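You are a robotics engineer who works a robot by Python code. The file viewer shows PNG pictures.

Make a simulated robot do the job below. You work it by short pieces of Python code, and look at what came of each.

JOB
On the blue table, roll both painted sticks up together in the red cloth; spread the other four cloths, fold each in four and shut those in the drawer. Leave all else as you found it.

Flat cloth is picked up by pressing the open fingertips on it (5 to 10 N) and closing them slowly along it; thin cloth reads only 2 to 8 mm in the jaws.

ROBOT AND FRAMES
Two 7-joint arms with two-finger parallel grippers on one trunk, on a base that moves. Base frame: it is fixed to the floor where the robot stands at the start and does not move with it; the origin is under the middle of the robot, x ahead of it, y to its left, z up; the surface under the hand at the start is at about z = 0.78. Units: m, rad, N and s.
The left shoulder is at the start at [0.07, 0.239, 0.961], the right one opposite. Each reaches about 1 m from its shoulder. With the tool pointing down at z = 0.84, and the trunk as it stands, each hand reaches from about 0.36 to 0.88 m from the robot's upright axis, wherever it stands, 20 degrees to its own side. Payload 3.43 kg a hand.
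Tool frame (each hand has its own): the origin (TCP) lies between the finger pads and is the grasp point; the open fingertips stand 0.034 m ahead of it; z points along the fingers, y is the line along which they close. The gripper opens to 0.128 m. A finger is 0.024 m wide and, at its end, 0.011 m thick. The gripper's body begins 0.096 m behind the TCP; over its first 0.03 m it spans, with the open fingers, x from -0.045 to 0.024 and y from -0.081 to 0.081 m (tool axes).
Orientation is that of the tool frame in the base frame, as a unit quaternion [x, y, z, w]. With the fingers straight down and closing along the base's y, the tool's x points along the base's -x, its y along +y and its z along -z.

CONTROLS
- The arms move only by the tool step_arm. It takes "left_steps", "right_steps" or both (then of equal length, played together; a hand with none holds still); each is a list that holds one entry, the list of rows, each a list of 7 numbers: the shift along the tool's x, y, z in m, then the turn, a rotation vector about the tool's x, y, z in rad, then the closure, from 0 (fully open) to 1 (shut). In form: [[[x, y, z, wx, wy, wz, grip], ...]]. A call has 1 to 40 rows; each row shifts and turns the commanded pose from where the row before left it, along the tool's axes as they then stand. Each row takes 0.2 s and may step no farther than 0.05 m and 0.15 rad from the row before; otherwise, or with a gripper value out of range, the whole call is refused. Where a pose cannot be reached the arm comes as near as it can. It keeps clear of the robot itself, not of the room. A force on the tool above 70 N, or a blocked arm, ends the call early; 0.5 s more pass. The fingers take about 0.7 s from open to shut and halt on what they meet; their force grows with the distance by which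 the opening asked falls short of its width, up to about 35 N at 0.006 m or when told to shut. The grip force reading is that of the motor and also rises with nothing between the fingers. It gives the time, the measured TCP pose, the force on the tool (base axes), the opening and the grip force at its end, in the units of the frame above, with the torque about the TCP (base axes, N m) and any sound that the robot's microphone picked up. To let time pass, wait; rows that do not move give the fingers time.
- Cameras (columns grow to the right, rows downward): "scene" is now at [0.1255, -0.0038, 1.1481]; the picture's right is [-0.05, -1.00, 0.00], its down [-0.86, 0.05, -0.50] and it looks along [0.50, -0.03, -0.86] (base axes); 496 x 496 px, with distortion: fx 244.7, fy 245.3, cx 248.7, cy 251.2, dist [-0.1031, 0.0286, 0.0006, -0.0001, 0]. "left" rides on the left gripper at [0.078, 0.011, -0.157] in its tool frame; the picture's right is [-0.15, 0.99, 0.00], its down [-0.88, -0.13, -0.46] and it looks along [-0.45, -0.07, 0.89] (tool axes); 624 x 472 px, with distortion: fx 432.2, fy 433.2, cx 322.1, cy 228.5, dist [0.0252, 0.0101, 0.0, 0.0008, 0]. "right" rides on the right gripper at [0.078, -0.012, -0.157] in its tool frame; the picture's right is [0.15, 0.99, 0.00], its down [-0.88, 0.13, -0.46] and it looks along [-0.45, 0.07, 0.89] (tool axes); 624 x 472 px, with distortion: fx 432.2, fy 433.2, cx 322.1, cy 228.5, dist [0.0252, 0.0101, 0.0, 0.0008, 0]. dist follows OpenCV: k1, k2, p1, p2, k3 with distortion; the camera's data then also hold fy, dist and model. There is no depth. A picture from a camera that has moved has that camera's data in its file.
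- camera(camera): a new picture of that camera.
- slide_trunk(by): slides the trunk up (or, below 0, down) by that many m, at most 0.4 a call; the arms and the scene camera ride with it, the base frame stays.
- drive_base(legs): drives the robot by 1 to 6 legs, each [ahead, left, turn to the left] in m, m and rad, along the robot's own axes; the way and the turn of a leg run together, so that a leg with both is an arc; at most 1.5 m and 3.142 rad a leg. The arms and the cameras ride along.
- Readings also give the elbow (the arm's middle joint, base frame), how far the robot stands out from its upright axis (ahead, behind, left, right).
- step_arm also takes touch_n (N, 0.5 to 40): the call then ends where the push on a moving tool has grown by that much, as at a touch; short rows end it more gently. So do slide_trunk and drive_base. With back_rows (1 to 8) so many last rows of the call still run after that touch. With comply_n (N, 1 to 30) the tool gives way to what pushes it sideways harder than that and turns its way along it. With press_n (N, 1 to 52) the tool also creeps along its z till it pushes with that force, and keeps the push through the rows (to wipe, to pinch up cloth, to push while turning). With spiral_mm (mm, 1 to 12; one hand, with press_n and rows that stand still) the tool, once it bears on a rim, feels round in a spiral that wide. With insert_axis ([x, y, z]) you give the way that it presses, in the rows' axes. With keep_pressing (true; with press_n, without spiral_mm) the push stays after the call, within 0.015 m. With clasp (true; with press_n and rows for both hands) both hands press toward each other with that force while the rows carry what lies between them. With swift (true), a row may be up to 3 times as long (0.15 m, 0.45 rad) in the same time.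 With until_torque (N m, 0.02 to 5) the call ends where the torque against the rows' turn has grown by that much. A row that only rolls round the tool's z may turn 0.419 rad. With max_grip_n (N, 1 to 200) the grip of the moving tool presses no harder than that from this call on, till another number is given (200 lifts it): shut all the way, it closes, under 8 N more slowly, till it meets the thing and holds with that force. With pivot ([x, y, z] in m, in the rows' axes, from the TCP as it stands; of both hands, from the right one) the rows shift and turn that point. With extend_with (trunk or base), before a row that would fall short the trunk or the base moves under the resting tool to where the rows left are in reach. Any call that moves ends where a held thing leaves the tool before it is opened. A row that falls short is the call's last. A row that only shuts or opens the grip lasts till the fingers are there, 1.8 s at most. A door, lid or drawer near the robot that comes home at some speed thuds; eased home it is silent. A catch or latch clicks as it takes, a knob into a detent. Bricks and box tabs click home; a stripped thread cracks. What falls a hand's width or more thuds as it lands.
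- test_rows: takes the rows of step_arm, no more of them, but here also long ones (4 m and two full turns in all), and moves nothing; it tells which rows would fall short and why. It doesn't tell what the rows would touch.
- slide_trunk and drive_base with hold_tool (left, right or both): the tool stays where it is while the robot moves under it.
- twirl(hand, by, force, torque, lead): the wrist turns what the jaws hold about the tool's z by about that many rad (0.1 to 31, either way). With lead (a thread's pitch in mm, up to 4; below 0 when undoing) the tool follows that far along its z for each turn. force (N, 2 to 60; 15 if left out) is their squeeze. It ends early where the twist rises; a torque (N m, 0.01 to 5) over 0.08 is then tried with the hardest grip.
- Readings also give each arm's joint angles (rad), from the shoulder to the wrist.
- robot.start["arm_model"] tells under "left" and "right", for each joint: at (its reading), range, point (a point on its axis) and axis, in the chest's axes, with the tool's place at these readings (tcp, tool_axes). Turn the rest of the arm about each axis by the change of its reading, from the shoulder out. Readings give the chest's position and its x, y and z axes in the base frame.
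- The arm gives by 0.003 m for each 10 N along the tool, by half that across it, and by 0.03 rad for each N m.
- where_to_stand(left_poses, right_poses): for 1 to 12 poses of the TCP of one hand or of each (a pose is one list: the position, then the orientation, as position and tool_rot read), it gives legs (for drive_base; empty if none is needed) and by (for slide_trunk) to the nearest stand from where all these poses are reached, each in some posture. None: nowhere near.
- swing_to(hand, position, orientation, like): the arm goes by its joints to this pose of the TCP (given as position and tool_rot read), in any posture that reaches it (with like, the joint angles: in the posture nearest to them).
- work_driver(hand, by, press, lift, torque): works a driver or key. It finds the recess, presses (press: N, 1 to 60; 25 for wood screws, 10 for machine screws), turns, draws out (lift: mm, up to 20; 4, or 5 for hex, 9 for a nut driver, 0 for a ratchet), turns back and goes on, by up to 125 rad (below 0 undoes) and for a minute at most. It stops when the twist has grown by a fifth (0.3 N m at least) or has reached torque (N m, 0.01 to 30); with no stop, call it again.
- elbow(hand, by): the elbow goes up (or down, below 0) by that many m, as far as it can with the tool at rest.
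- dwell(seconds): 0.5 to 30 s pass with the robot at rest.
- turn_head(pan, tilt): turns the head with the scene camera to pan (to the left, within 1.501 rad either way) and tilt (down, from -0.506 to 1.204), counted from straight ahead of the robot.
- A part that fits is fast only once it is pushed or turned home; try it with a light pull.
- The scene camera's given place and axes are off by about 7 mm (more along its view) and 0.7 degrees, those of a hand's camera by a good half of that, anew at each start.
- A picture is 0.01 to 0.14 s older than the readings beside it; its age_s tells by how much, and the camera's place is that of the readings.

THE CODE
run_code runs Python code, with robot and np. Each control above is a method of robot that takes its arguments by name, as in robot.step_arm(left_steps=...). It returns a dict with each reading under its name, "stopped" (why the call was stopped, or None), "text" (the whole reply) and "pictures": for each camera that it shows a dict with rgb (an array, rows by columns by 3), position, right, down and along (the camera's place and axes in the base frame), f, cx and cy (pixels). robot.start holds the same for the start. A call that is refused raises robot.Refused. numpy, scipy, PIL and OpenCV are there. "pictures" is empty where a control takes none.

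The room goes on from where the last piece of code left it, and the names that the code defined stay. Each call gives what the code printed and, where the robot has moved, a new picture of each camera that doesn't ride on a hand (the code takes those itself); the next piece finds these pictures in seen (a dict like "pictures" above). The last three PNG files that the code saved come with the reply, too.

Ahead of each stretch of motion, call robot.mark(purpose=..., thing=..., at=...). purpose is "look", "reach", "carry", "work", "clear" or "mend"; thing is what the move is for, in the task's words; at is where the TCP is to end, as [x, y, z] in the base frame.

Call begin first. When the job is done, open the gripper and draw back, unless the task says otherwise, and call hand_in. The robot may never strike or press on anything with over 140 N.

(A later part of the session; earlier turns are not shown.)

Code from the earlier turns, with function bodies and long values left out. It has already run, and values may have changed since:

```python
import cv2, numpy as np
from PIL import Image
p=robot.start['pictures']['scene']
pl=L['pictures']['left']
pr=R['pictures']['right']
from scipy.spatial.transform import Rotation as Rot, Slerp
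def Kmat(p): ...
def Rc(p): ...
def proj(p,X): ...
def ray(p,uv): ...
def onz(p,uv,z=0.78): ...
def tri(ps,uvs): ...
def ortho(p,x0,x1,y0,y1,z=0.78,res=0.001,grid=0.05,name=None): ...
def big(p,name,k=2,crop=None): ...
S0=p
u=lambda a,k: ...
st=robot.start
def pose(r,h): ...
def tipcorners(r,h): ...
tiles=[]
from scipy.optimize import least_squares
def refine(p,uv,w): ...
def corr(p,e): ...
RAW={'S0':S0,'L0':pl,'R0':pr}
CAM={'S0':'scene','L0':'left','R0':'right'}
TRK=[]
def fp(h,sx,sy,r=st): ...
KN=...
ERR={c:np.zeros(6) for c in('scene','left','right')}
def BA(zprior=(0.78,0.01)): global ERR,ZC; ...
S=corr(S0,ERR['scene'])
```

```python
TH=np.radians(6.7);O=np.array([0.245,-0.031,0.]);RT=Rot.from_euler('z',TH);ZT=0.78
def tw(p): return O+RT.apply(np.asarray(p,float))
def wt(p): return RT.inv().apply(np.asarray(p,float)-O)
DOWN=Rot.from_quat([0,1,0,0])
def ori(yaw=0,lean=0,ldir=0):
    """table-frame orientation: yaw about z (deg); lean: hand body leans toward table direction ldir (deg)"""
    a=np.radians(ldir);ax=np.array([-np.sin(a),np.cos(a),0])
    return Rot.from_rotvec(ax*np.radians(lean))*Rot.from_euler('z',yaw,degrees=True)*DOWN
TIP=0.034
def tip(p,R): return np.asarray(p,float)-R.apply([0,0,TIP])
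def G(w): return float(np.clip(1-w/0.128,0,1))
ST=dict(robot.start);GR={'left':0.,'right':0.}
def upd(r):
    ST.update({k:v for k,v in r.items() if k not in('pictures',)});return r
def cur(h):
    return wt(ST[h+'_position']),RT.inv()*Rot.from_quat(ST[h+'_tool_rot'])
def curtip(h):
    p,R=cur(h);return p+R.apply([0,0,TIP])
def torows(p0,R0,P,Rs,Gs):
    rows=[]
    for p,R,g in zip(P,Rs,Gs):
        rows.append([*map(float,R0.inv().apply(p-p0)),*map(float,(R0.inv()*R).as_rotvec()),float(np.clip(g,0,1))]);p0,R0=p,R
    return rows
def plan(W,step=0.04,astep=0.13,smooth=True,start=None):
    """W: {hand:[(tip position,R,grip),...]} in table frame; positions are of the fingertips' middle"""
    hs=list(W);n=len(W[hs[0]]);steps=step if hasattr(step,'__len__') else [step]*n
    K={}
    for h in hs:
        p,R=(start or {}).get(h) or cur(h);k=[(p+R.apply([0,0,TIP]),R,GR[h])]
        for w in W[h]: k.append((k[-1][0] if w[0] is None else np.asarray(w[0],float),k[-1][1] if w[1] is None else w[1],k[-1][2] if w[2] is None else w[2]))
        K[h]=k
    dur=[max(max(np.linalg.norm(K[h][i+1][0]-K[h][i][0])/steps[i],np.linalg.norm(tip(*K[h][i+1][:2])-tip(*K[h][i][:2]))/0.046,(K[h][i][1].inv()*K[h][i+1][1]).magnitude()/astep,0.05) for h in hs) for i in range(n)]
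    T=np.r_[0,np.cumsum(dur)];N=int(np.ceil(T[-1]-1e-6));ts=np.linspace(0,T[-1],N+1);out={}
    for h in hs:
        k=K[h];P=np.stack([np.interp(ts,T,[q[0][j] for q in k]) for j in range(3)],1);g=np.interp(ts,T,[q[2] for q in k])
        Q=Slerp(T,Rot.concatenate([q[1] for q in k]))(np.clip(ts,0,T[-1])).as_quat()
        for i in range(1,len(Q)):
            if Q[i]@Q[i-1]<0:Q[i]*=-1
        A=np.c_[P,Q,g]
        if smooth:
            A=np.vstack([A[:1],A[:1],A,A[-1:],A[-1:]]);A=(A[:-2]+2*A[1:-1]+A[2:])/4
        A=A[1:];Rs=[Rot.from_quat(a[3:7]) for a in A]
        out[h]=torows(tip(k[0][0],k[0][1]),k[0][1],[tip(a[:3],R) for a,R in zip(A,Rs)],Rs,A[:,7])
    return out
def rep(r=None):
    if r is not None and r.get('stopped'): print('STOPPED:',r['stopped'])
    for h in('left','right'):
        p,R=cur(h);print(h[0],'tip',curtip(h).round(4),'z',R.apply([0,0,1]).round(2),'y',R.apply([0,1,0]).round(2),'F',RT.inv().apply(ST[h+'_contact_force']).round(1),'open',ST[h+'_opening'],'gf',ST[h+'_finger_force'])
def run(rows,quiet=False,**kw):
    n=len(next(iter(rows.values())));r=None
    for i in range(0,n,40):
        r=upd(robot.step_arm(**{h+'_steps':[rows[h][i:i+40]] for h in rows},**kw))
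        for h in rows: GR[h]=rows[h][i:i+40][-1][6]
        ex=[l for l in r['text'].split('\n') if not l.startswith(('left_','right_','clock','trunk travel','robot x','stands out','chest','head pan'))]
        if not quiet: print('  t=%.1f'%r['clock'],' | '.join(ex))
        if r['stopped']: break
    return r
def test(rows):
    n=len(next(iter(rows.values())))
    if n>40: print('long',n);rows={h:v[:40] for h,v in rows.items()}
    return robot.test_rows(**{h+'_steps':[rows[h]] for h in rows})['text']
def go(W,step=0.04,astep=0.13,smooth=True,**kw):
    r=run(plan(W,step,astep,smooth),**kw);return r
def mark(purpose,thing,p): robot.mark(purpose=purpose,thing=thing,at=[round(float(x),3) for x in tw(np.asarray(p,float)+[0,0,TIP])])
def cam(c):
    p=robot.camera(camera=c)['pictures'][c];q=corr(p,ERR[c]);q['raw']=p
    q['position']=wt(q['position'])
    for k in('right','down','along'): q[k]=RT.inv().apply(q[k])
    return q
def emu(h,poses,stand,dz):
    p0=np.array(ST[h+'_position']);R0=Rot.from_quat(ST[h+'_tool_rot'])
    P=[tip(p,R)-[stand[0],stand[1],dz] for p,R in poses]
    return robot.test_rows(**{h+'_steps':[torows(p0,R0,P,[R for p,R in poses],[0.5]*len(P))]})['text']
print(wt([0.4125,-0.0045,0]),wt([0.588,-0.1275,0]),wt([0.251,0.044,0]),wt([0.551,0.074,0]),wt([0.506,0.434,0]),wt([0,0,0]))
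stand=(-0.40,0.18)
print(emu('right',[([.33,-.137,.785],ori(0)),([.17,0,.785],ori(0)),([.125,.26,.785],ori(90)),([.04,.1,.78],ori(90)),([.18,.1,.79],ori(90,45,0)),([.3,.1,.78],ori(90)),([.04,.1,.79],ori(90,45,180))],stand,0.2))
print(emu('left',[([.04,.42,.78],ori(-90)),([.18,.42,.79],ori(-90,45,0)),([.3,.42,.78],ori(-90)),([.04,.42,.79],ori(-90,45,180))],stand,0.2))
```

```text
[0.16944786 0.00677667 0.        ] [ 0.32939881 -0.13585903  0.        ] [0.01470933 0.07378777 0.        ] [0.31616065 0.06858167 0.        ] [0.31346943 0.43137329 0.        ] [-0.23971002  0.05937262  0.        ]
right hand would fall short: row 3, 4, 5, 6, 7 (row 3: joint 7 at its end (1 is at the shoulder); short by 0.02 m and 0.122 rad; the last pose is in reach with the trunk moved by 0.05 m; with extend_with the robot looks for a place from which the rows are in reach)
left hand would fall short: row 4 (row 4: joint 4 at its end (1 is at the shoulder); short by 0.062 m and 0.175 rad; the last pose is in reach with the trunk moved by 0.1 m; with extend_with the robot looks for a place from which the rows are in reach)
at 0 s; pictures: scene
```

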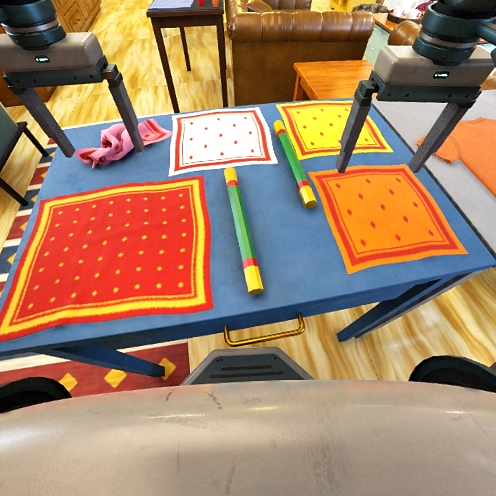

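```python
for stand,dz in[((-0.44,0.20),0.2),((-0.47,0.20),0.2),((-0.44,0.20),0.25)]:
    print(stand,dz)
    print(emu('right',[([.33,-.137,.785],ori(0)),([.17,0,.785],ori(0)),([.125,.26,.785],ori(-90)),([.04,.1,.78],ori(-90)),([.18,.1,.79],ori(-90,45,0)),([.3,.1,.78],ori(-90)),([.04,.1,.79],ori(-90,45,180))],stand,dz))
    print(emu('left',[([.04,.42,.78],ori(-90)),([.18,.42,.79],ori(-90,45,0)),([.3,.42,.78],ori(-90)),([.04,.42,.79],ori(-90,45,180))],stand,dz))
```

```text
(-0.44, 0.2) 0.2
right hand would fall short: row 5 (row 5: joint 6 at its end (1 is at the shoulder); short by 0.005 m and 0.017 rad; another posture of the arm reaches the last pose; with extend_with the robot looks for a place from which the rows are in reach)
left hand would fall short: row 4 (row 4: joint 4 at its end (1 is at the shoulder); short by 0.03 m and 0.087 rad; the last pose is in reach with the trunk moved by 0.05 m; with extend_with the robot looks for a place from which the rows are in reach)
(-0.47, 0.2) 0.2
right hand would fall short: row 5, 6 (row 5: joint 6 at its end (1 is at the shoulder); short by 0.018 m and 0.087 rad; another posture of the arm reaches the last pose; with extend_with the robot looks for a place from which the rows are in reach)
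left hand would fall short: row 2, 3, 4 (row 2: joint 6 at its end (1 is at the shoulder); short by 0.012 m and 0.052 rad; the last pose is in reach with the trunk moved by 0.05 m; with extend_with the robot looks for a place from which the rows are in reach)
(-0.44, 0.2) 0.25
right hand would fall short: row 5, 6 (row 5: joint 6 at its end (1 is at the shoulder); short by 0.01 m and 0.052 rad; another posture of the arm reaches the last pose; with extend_with the robot looks for a place from which the rows are in reach)
left hand would fall short: row 2 (row 2: joint 6 at its end (1 is at the shoulder); short by 0.005 m and 0.017 rad; another posture of the arm reaches the last pose; with extend_with the robot looks for a place from which the rows are in reach)
at 0 s; pictures: scene
```

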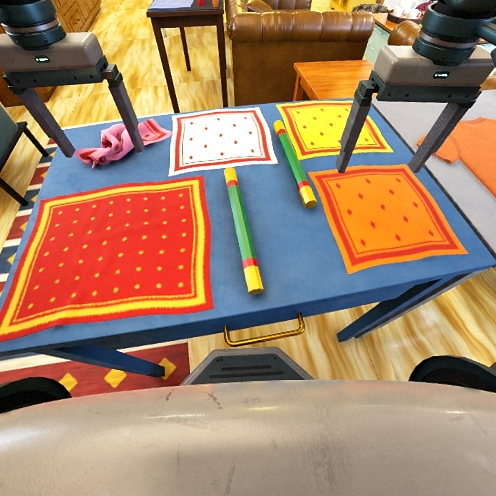

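```python
def leg_to(pose0,pose1):
    d=np.array(pose1[:2])-pose0[:2];a=pose1[2]-pose0[2];c,s=np.cos(pose0[2]),np.sin(pose0[2])
    d=np.array([[c,s],[-s,c]])@d
    if abs(a)>1e-4:
        V=np.array([[np.sin(a),np.cos(a)-1],[1-np.cos(a),np.sin(a)]])/a;d=np.linalg.solve(V,d)
    return [float(d[0]),float(d[1]),float(a)]
def standpose(u_,v_): return np.r_[tw([u_,v_,0])[:2],TH]
def basepos():
    b=ST['robot x, y, heading'];return np.r_[wt([b[0],b[1],0])[:2],np.degrees(b[2]-TH)].round(3)
b0=np.array(ST['robot x, y, heading']);b1=np.array([-0.10,0.02,0.05]);b2=standpose(-0.44,0.20)
mark('reach','painted sticks',[0.02,-0.05,1.12])
r=upd(robot.drive_base(legs=[leg_to(b0,b1),leg_to(b1,b2)]));print(r['stopped'],basepos())
r=upd(robot.slide_trunk(by=0.25));print(r['text'])
rep()
S=cam('scene');ortho(S,-0.1,0.7,-0.55,0.55,name='o0.png')
Lc=cam('left');Rc_=cam('right');big(Lc,'l.png');big(Rc_,'r.png')
```

```text
None [-0.44   0.205  0.061]
clock: 6.2
left_position: [0.2862, 0.4272, 1.1522]
left_tool_rot: [-0.058, 0.998, 0.001, 0.0]
left_contact_force: [0.5, 0.4, -0.3]
left_moment: [-0.09, 0.09, -0.01]
left_opening: 0.1281
left_finger_force: 0.0
left_joint angles: [1.972, 0.841, -1.634, 1.913, 1.906, -1.7, 1.086]
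left_elbow: [0.075, 0.692, 1.331]
right_position: [0.2639, -0.0808, 1.1537]
right_tool_rot: [-0.058, 0.998, 0.0, 0.0]
right_contact_force: [0.3, -0.1, 0.2]
right_moment: [0.03, 0.06, -0.02]
right_opening: 0.1281
right_finger_force: 0.1
right_joint angles: [1.986, 0.899, -1.552, 2.155, -1.162, 1.716, -1.854]
right_elbow: [0.181, -0.395, 1.33]
trunk travel left (down, up): [-0.692, 0.248]
robot x, y, heading: [-0.2163, 0.1209, 0.118]
stands out: [0.59, 0.3, 0.6, 0.63]
chest position: [-0.2191, 0.1103, 1.212]
chest axes: [[0.9934, 0.1148, 0.0018], [-0.1148, 0.9934, 0.0056], [-0.0012, -0.0058, 1.0]]
head pan, tilt: [-0.052, 1.038]
l tip [0.0944 0.4503 1.1182] z [ 0.  0. -1.] y [0. 1. 0.] F [ 0.5  0.3 -0.3] open 0.1281 gf 0.0
r tip [ 0.013  -0.0517  1.1197] z [ 0.  0. -1.] y [0. 1. 0.] F [ 0.3 -0.1  0.2] open 0.1281 gf 0.1
at 6 s; pictures: scene, o0.png, l.png, r.png
```

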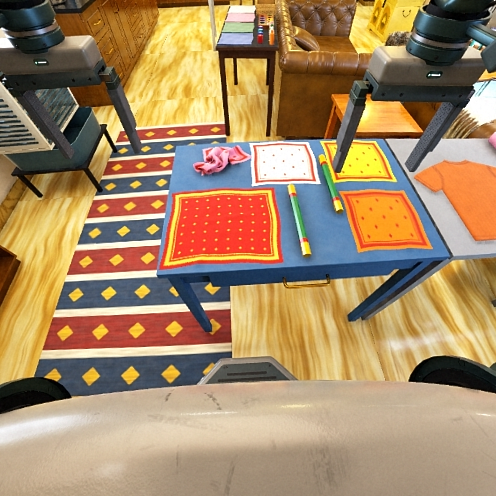

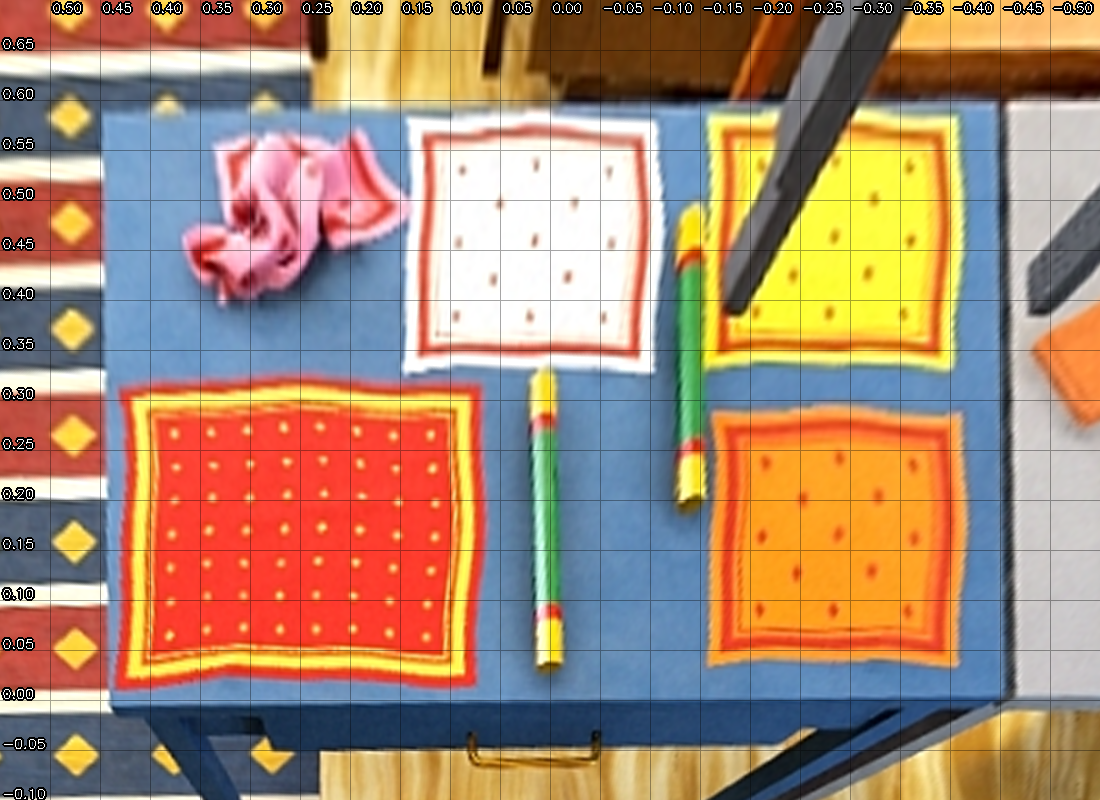

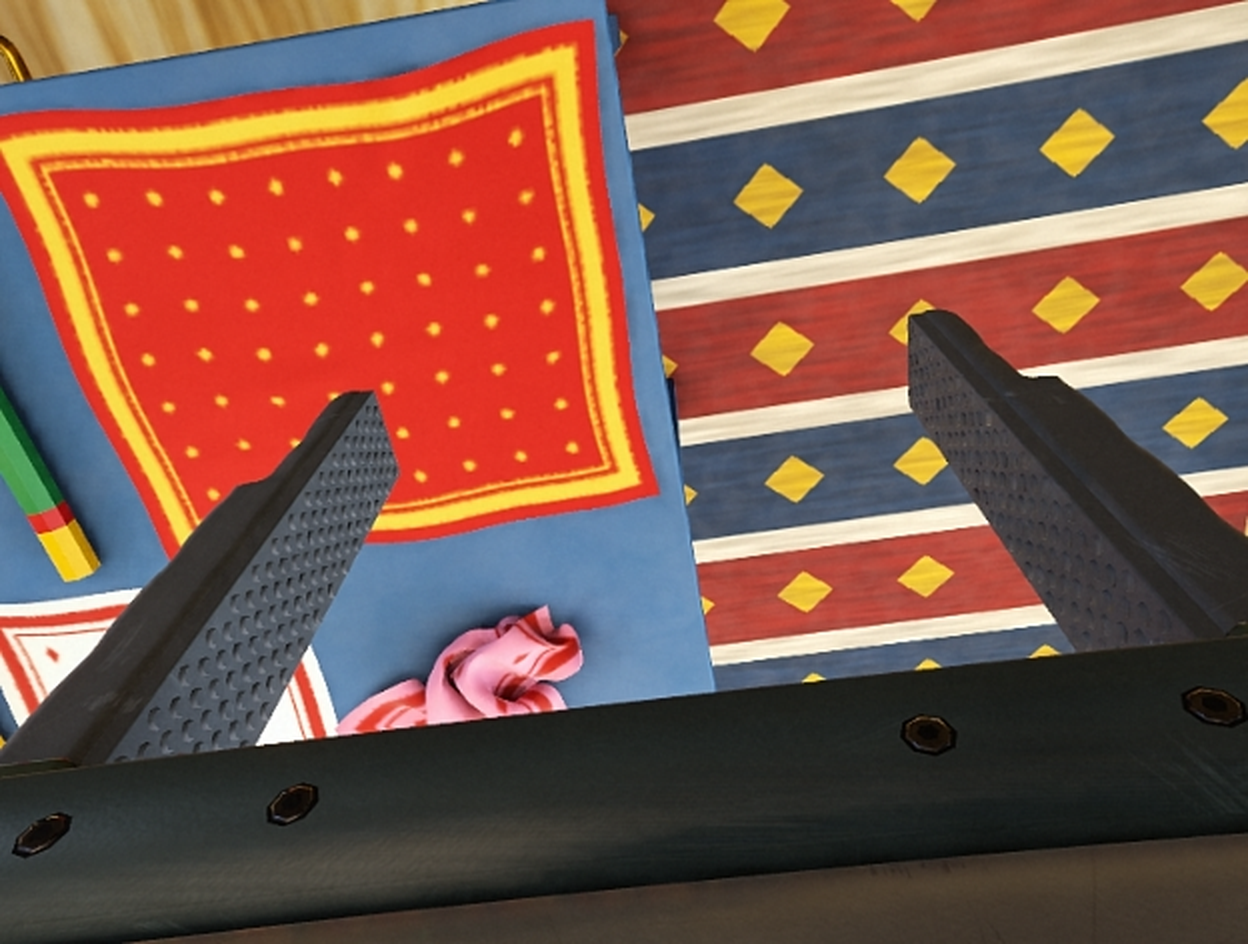

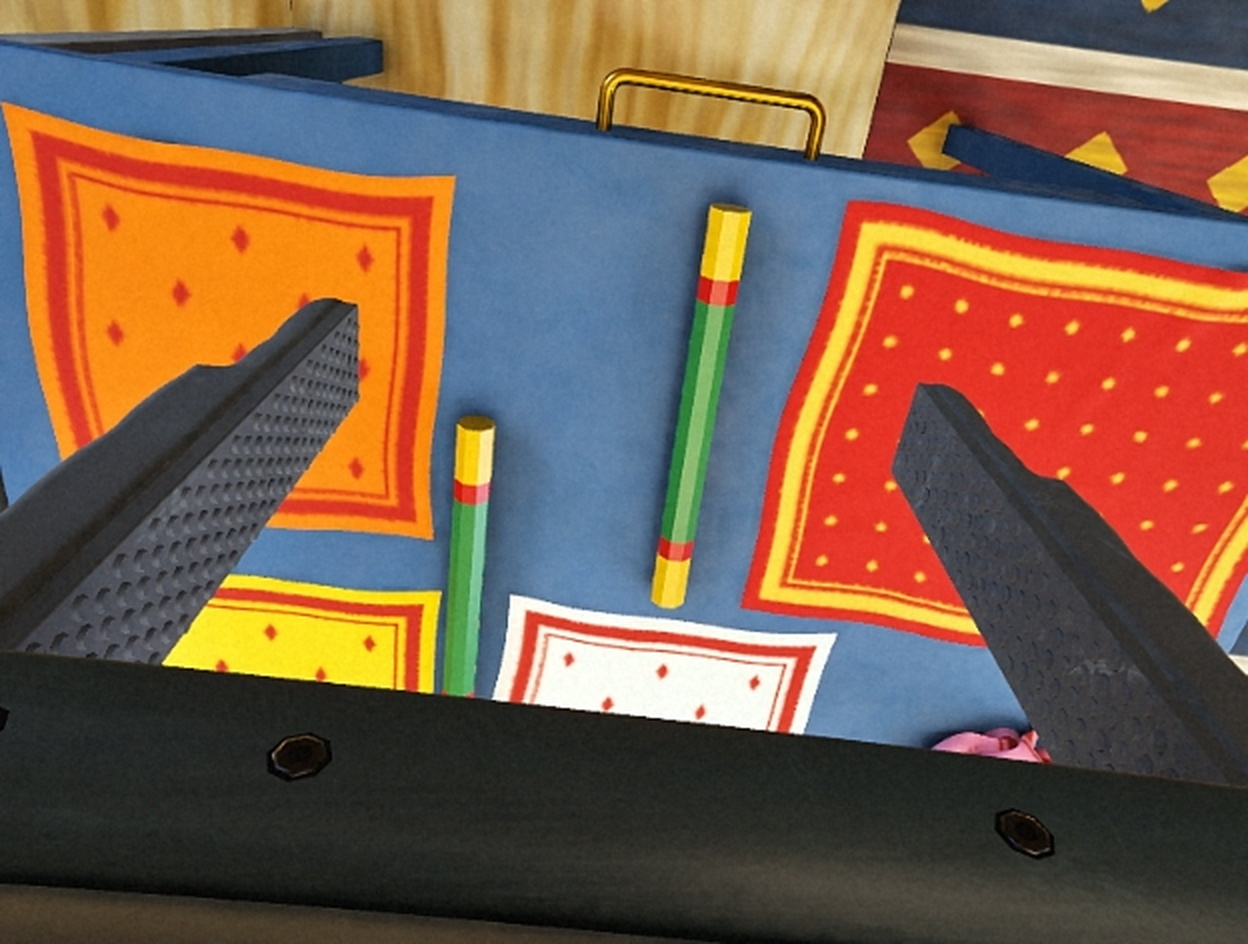

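```python
def totable(p):
    q=dict(p);q['position']=wt(p['position'])
    for k in('right','down','along'): q[k]=RT.inv().apply(p[k])
    return q
S0t=totable(corr(S0,ERR['scene']));S1,L1,R1=S,Lc,Rc_
print('stick1',onz(R1,[u((730,207),2),u((667,603),2)],0.792).round(4), onz(R1,[u((703,293),2),u((738,297),2),u((659,549),2),u((693,553),2)],0.792).round(4))
print('stick2',onz(R1,[u((476,424),2),u((454,492),2),u((490,495),2),u((445,690),2),u((475,690),2)],0.792).round(4))
print('red R',onz(R1,[u((850,200),2),u((742,607),2)]).round(4),'L',onz(L1,[u((594,19),2),u((659,494),2)]).round(4))
print('orange',onz(R1,[u((2,101),2),u((456,177),2),u((433,540),2)]).round(4),'white',onz(R1,[u((511,595),2),u((837,633),2)]).round(4),'yellow',onz(R1,[u((441,591),2)]).round(4))
s8=lambda x,y:((x+.5)/8-.5+200,(y+.5)/8-.5+100)
print('handle L',tri([R1,S0t],[u((813,103),2),s8(232,1938)]),'R',tri([R1,S0t],[u((615,78),2),s8(812,1848)]))
ortho(R1,-0.1,0.45,-0.45,0.3,z=0.792,res=0.0006,name='a.png')
big(S1,'b.png',6,(140,130,460,330))
```

```text
stick1 [[0.0268 0.0032 0.792 ]
 [0.3107 0.0108 0.792 ]] [[ 0.0792 -0.0034  0.792 ]
 [ 0.0786  0.0182  0.792 ]
 [ 0.2654 -0.002   0.792 ]
 [ 0.2653  0.0223  0.792 ]]
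stick2 [[ 0.1867 -0.1353  0.792 ]
 [ 0.2398 -0.1473  0.792 ]
 [ 0.2387 -0.1229  0.792 ]
 [ 0.4159 -0.1461  0.792 ]
 [ 0.4127 -0.1232  0.792 ]]
red R [[0.015  0.0743 0.78  ]
 [0.315  0.0686 0.78  ]] L [[0.0112 0.4361 0.78  ]
 [0.3108 0.4295 0.78  ]]
orange [[ 0.0329 -0.4067  0.78  ]
 [ 0.0352 -0.1572  0.78  ]
 [ 0.2885 -0.1624  0.78  ]] white [[ 0.3287 -0.1034  0.78  ]
 [ 0.3284  0.1448  0.78  ]] yellow [[ 0.3324 -0.155   0.78  ]]
handle L (array([-0.02635287,  0.0587545 ,  0.69488949]), [0.0032, 0.0032]) R (array([-0.02560771, -0.07412806,  0.69113747]), [0.0008, 0.0008])
at 6 s; pictures: a.png, b.png
```

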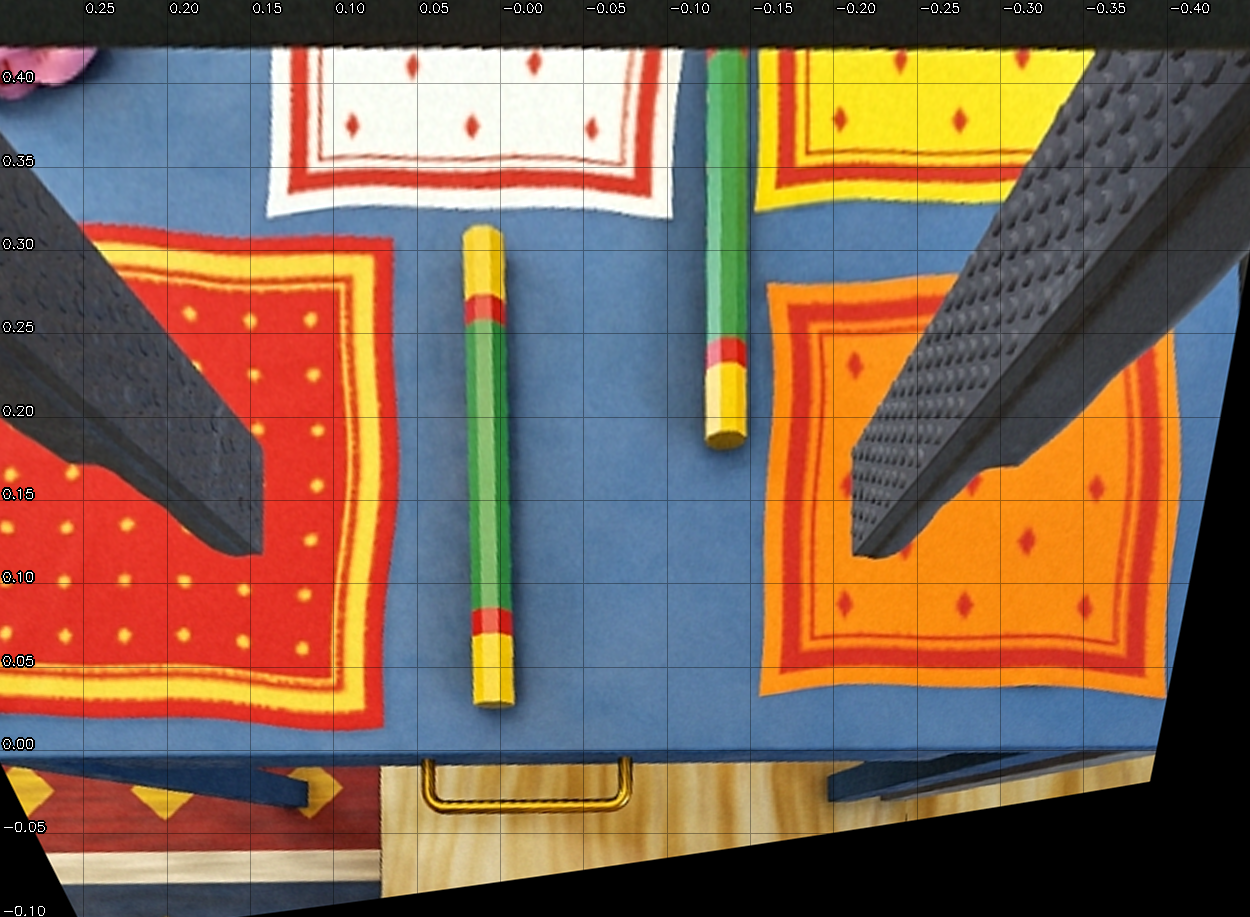

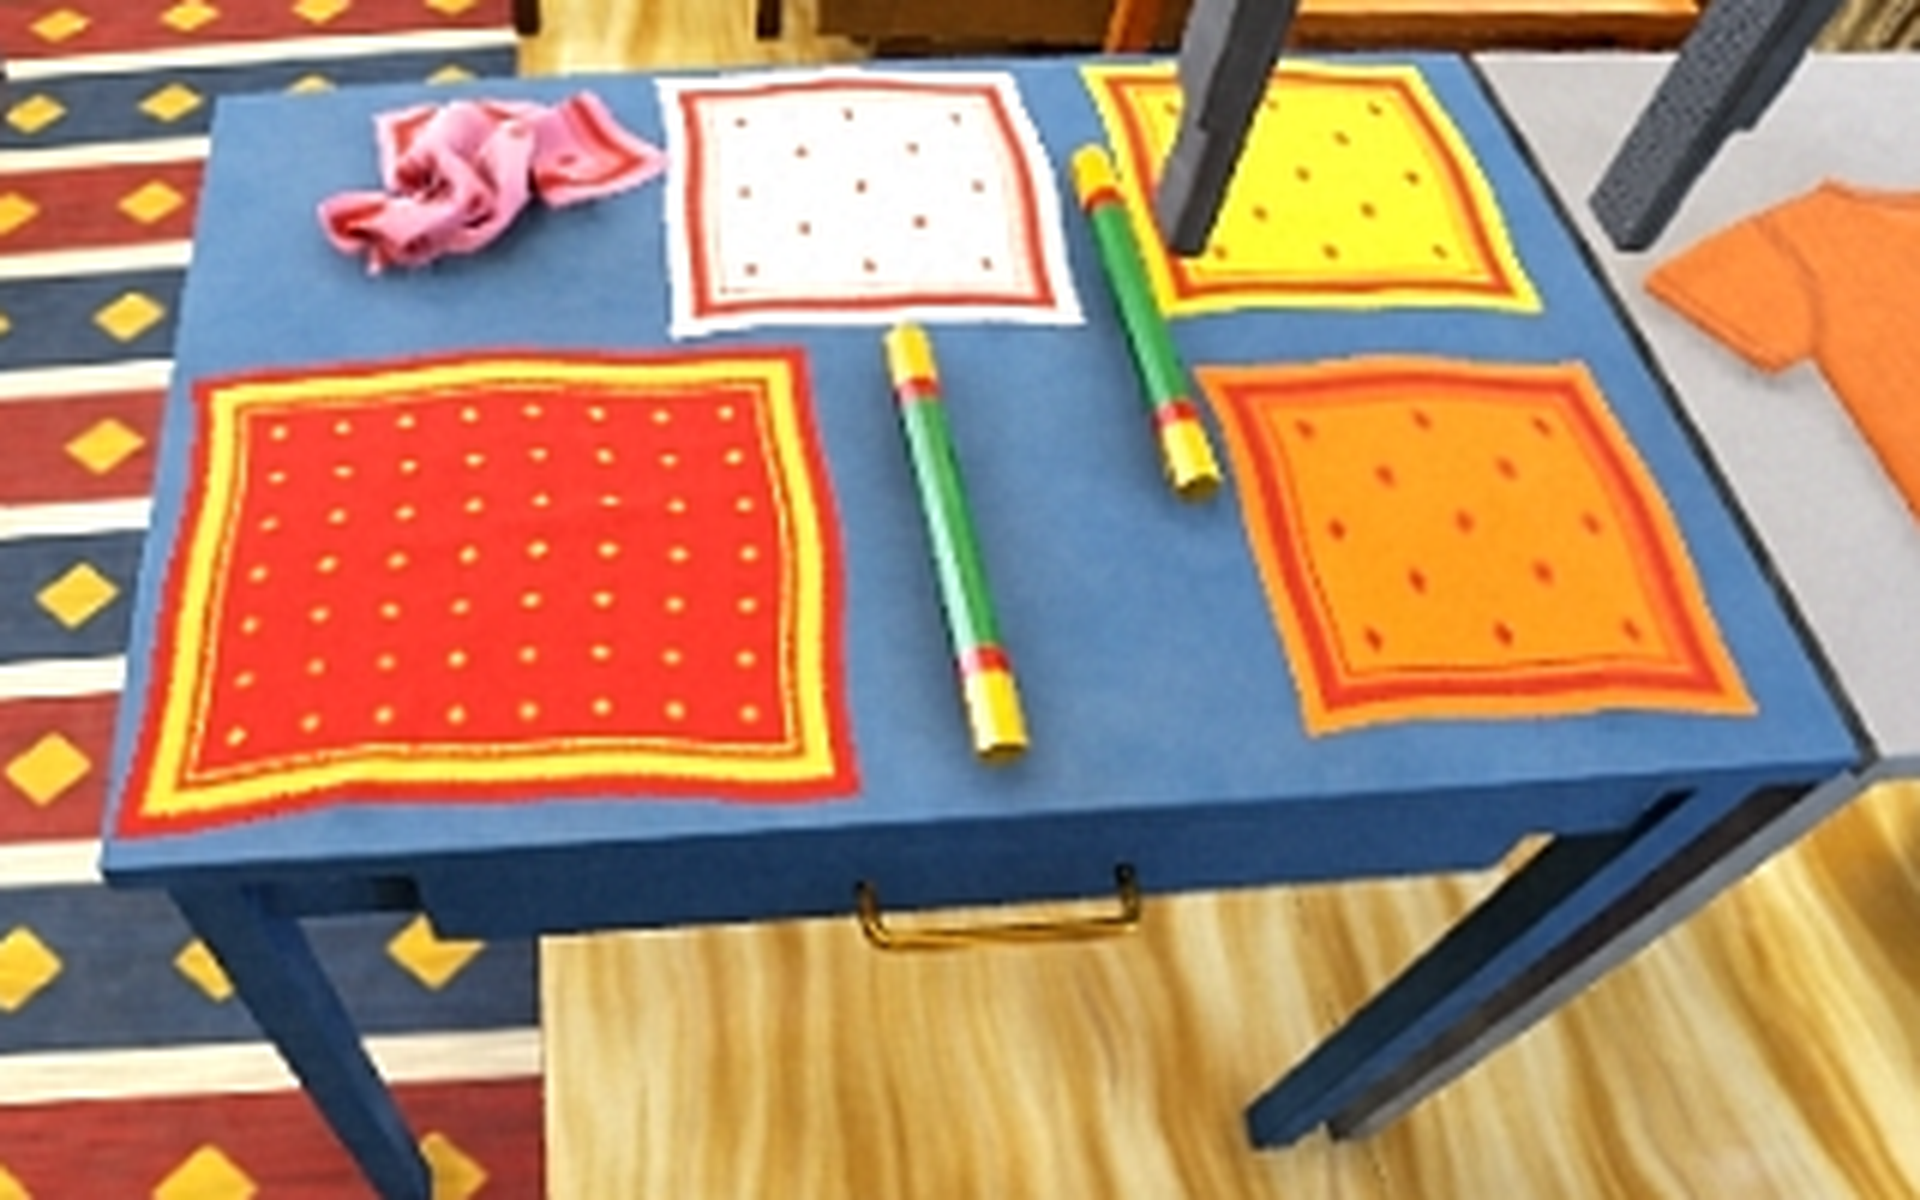

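```python
W={'right':[([0.329,-0.135,0.87],ori(0),G(0.055)),([0.329,-0.135,0.7855],None,None)]}
rows=plan(W,step=[0.045,0.025]);print(test(rows))
mark('reach','painted stick',[0.329,-0.135,0.7855])
r=run(rows);rep(r)
def hold(hs,g,n=1,**kw):
    return run({h:[[0,0,0,0,0,0,float(g[h] if isinstance(g,dict) else g)]]*n for h in hs},**kw)
Rc_=cam('right');big(Rc_,'r.png')
```

```text
every row is in reach
  t=10.6 right joints allow a turn about the tool's z of: [5.76, -0.175]
l tip [0.0943 0.4503 1.1191] z [ 0.  0. -1.] y [0. 1. 0.] F [ 0.2  0.7 -0.3] open 0.1281 gf 0.1
r tip [ 0.3302 -0.1337  0.786 ] z [ 0.  0. -1.] y [0. 1. 0.] F [ 0.2 -0.5  0.1] open 0.0561 gf 0.1
at 11 s; pictures: scene, r.png
```

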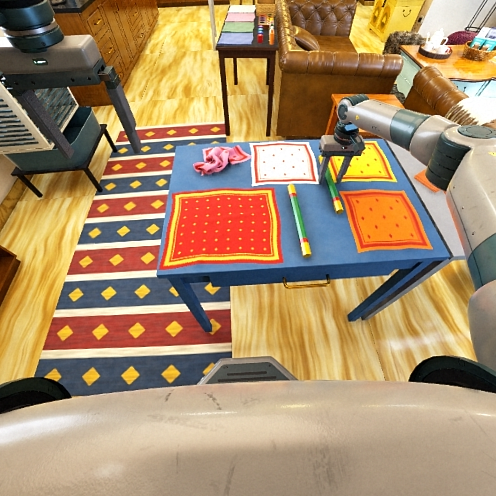

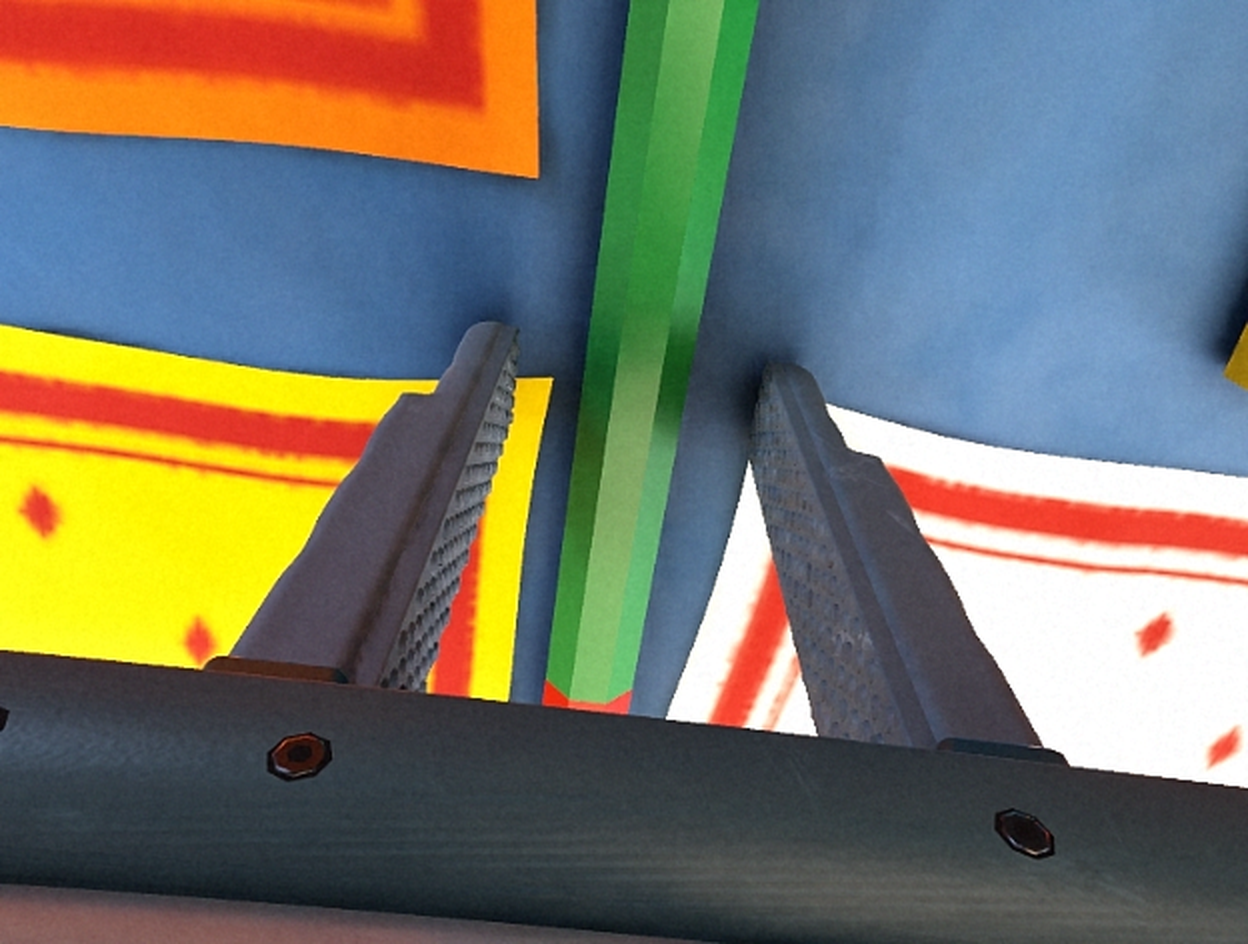

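```python
r=hold(['right'],1.0);rep(r)
if 0.018<r['right_opening']<0.03:
    mark('carry','painted stick',[0.169,-0.0365,0.7865])
    W={'right':[([0.322,-0.131,0.825],None,None),([0.175,-0.040,0.825],ori(1.3),None),([0.169,-0.0365,0.80],None,None),([0.169,-0.0365,0.7865],None,None)]}
    rows=plan(W,step=[0.02,0.035,0.02,0.01]);print(test(rows))
    r=run(rows);rep(r)
    Rc_=cam('right');big(Rc_,'r.png')
```

```text
t=11.4 right joints allow a turn about the tool's z of: [5.76, -0.175]
l tip [0.0943 0.4503 1.1192] z [ 0.  0. -1.] y [0. 1. 0.] F [ 0.7  0.6 -0.2] open 0.1281 gf 0.1
r tip [ 0.3307 -0.1337  0.7861] z [ 0.  0. -1.] y [0. 1. 0.] F [ 0.2 -0.2  0.5] open 0.023 gf 34.9
every row is in reach
  t=14.3 right joints allow a turn about the tool's z of: [5.236, -0.873]
l tip [0.0943 0.4503 1.1192] z [ 0.  0. -1.] y [0. 1. 0.] F [ 0.5  0.1 -0.3] open 0.1281 gf 0.0
r tip [ 0.169  -0.0371  0.7864] z [-0. -0. -1.] y [-0.02  1.   -0.  ] F [ 0.6 -0.3 -0.6] open 0.023 gf 35.1
at 14 s; pictures: scene, r.png
```

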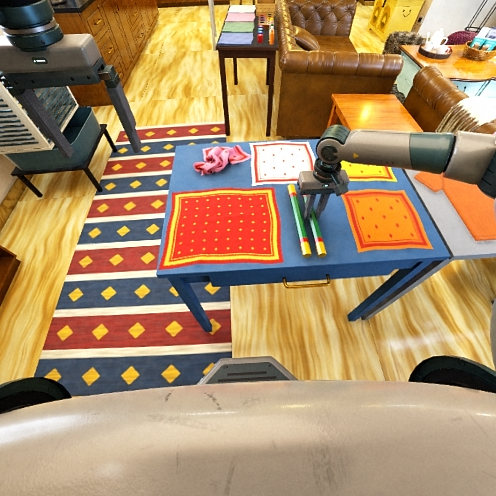

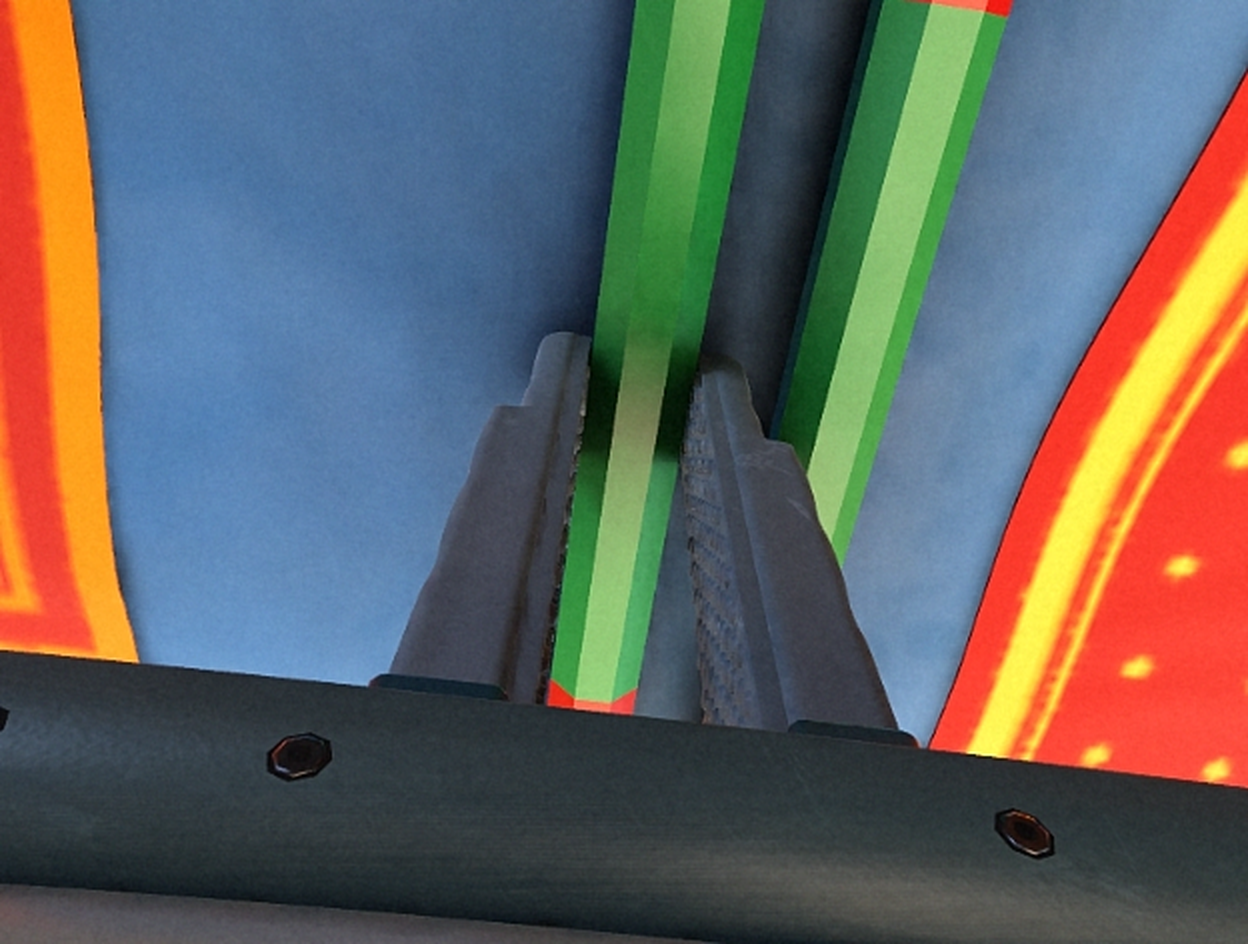

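```python
mark('reach','both painted sticks',[0.169,-0.0148,0.785])
r=hold(['right'],G(0.031))
W={'right':[([0.169,-0.0365,0.818],None,None),([0.169,-0.0148,0.822],None,G(0.09)),([0.169,-0.0148,0.812],None,None),([0.169,-0.0148,0.785],None,None)]}
r=go(W,step=[0.015,0.008,0.01,0.014]);rep(r)
r=run({'right':[[0,0,0,0,0,0,G(w)] for w in(0.07,0.06,0.05)]+[[0,0,0,0,0,0,1.0]]});rep(r)
Rc_=cam('right');big(Rc_,'r.png');S=cam('scene');big(S,'b.png',6,(140,130,460,330))
```

```text
t=14.9 right joints allow a turn about the tool's z of: [5.236, -0.873]
  t=17.3 right joints allow a turn about the tool's z of: [5.236, -0.873]
l tip [0.0943 0.4502 1.1192] z [ 0.  0. -1.] y [0. 1. 0.] F [ 0.6  0.5 -0.2] open 0.1281 gf 0.0
r tip [ 0.1696 -0.0148  0.7856] z [ 0.01 -0.   -1.  ] y [-0.02  1.   -0.  ] F [-0.3 -0.5  0.9] open 0.0904 gf 0.0
  t=23.8 right joints allow a turn about the tool's z of: [5.236, -0.873]
l tip [0.0943 0.4503 1.1192] z [ 0.  0. -1.] y [0. 1. 0.] F [ 0.6  0.7 -0.2] open 0.1281 gf 0.2
r tip [ 0.1693 -0.0151  0.7852] z [-0. -0. -1.] y [-0.02  1.   -0.  ] F [0.5 0.  0.2] open 0.0467 gf 34.7
at 26 s; pictures: scene, r.png, b.png
```

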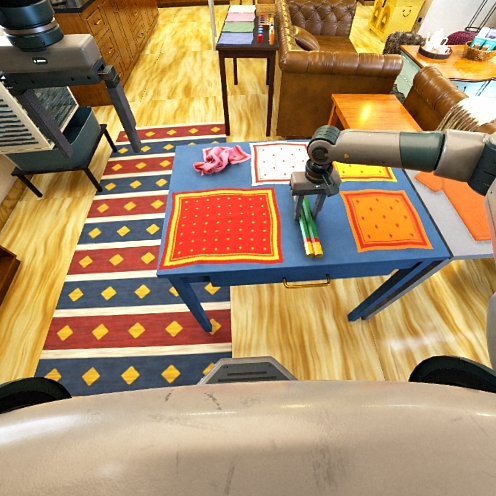

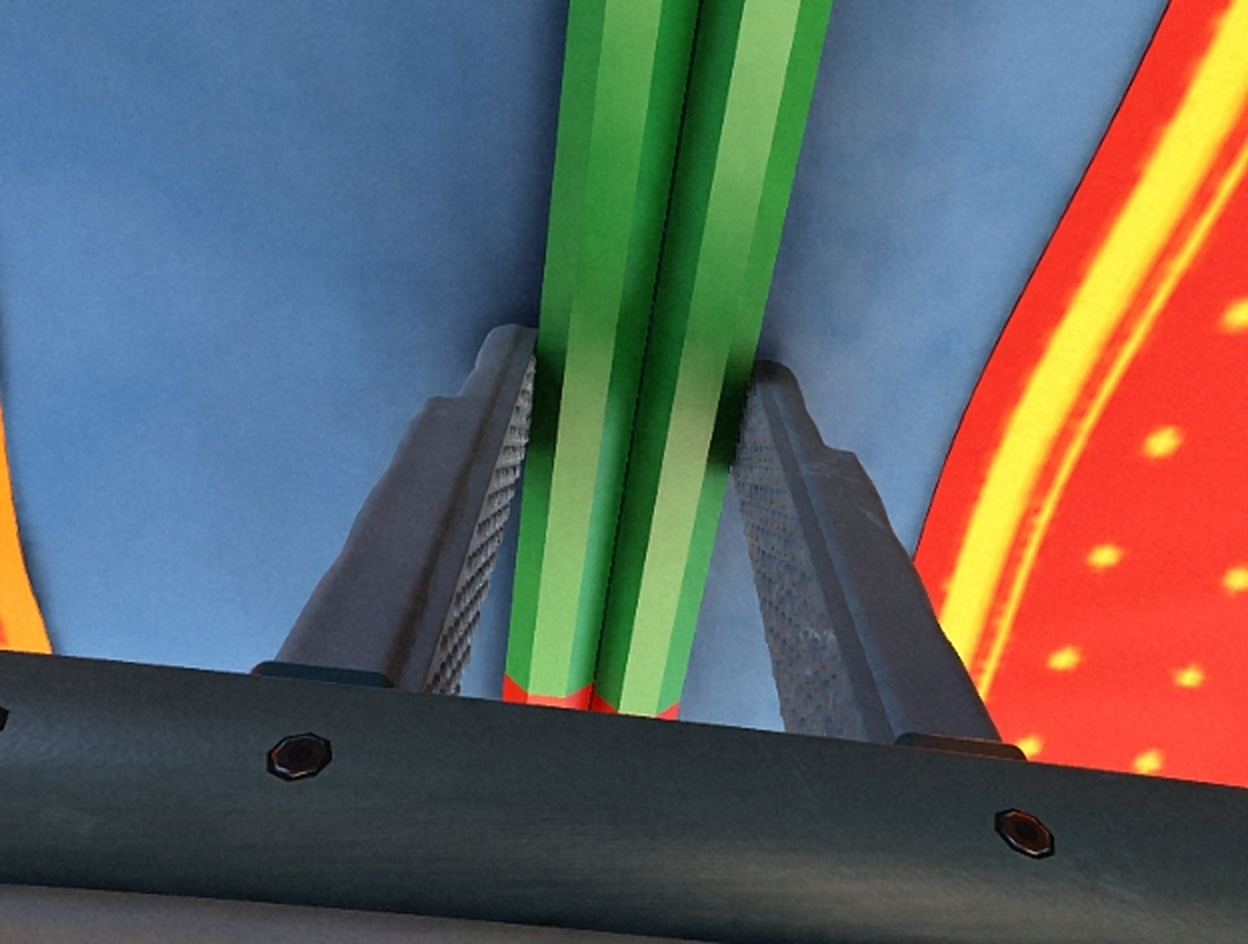

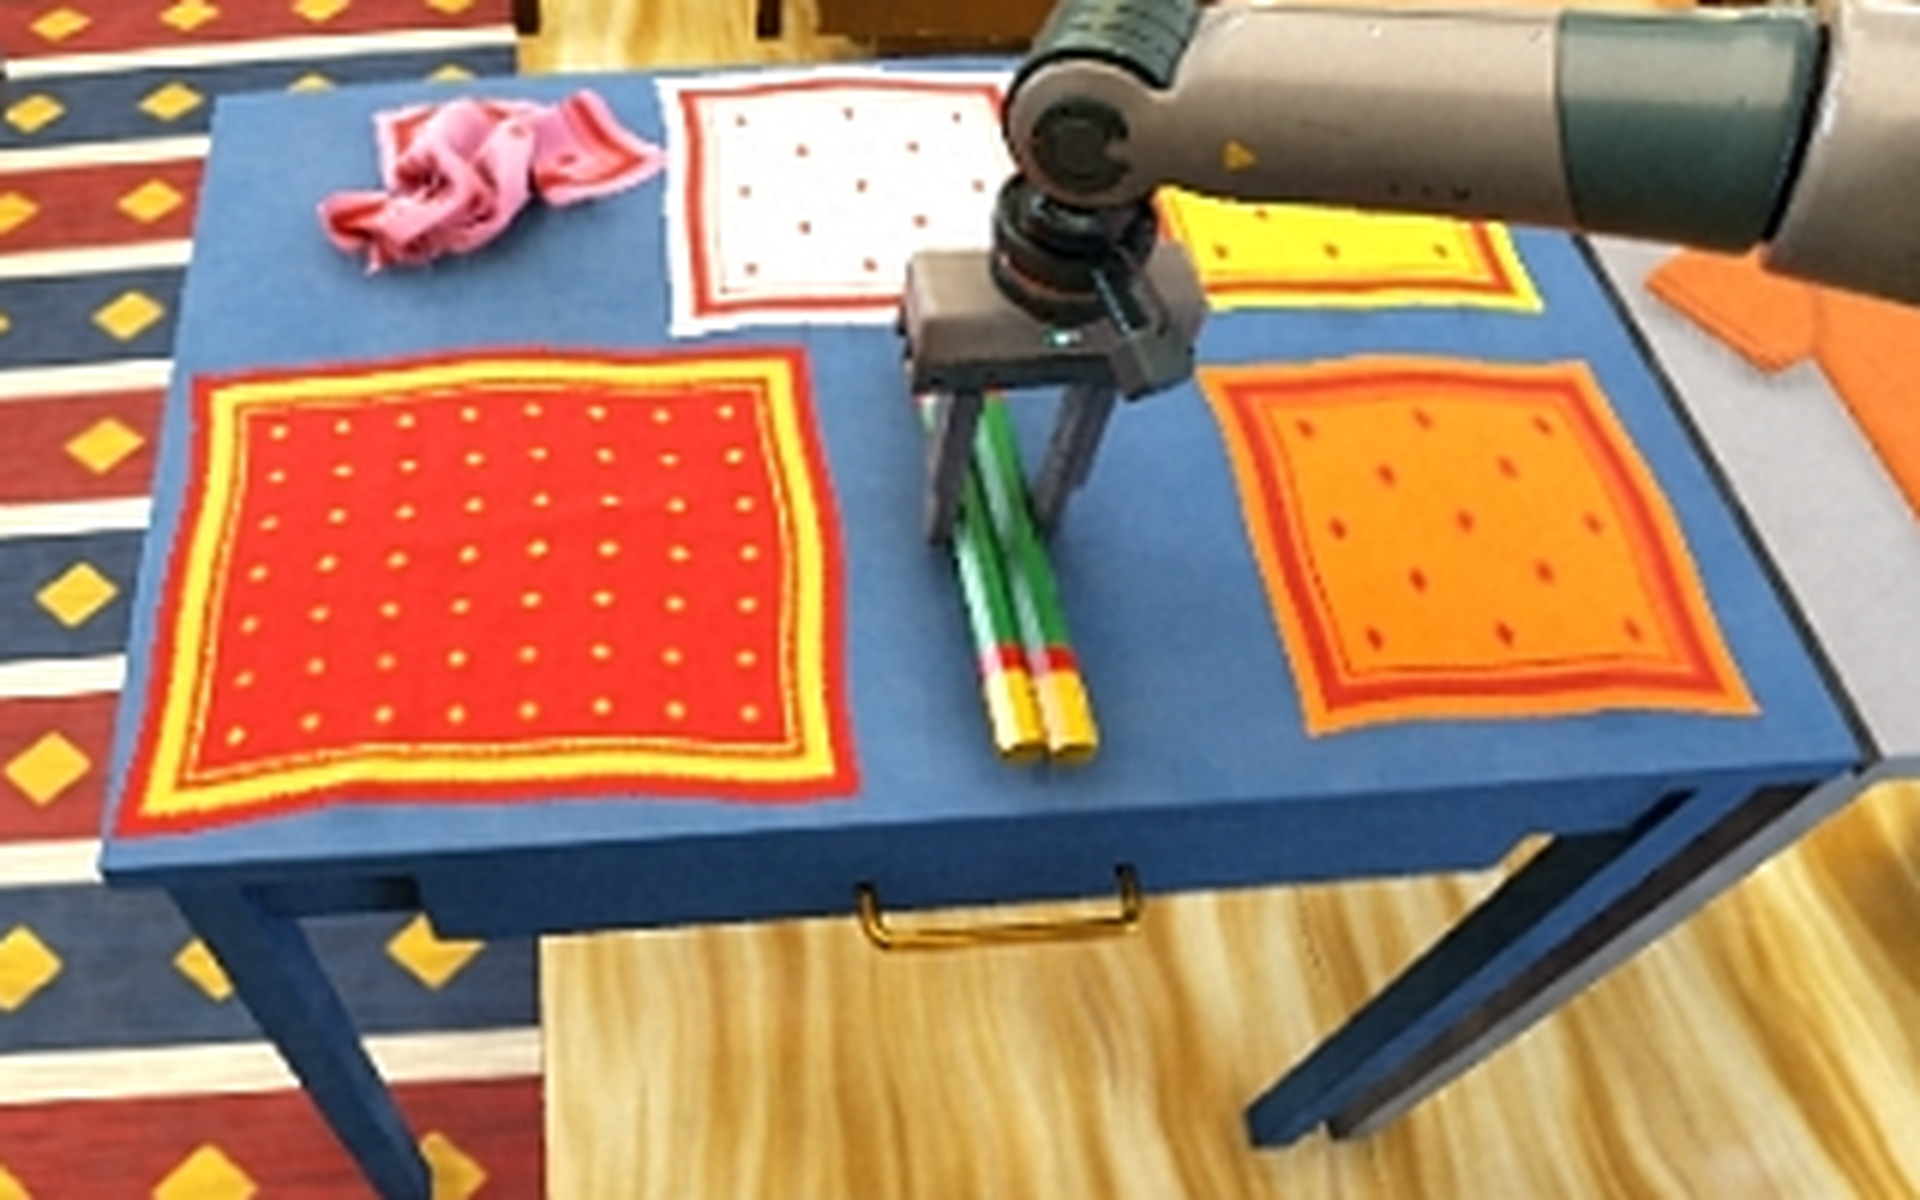

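```python
mark('carry','both painted sticks',[0.118,0.253,0.787])
W={'right':[([0.168,-0.008,0.835],None,None),([0.120,0.245,0.84],ori(-89.2),None),([0.118,0.253,0.81],None,None),([0.118,0.253,0.7872],None,None)]}
rows=plan(W,step=[0.02,0.035,0.02,0.008]);print(test(rows))
r=run(rows);rep(r)
Rc_=cam('right');big(Rc_,'r.png');Lc=cam('left');big(Lc,'l.png')
```

```text
every row is in reach
  t=31.4 right joints allow a turn about the tool's z of: [3.491, -2.793]
l tip [0.0945 0.4507 1.1197] z [ 0.  0. -1.] y [0. 1. 0.] F [0.4 0.4 0. ] open 0.1281 gf 0.0
r tip [0.1175 0.2535 0.788 ] z [ 0.  0. -1.] y [1.   0.01 0.  ] F [-0.3  0.2 -0.7] open 0.0467 gf 35.0
at 33 s; pictures: scene, r.png, l.png
```

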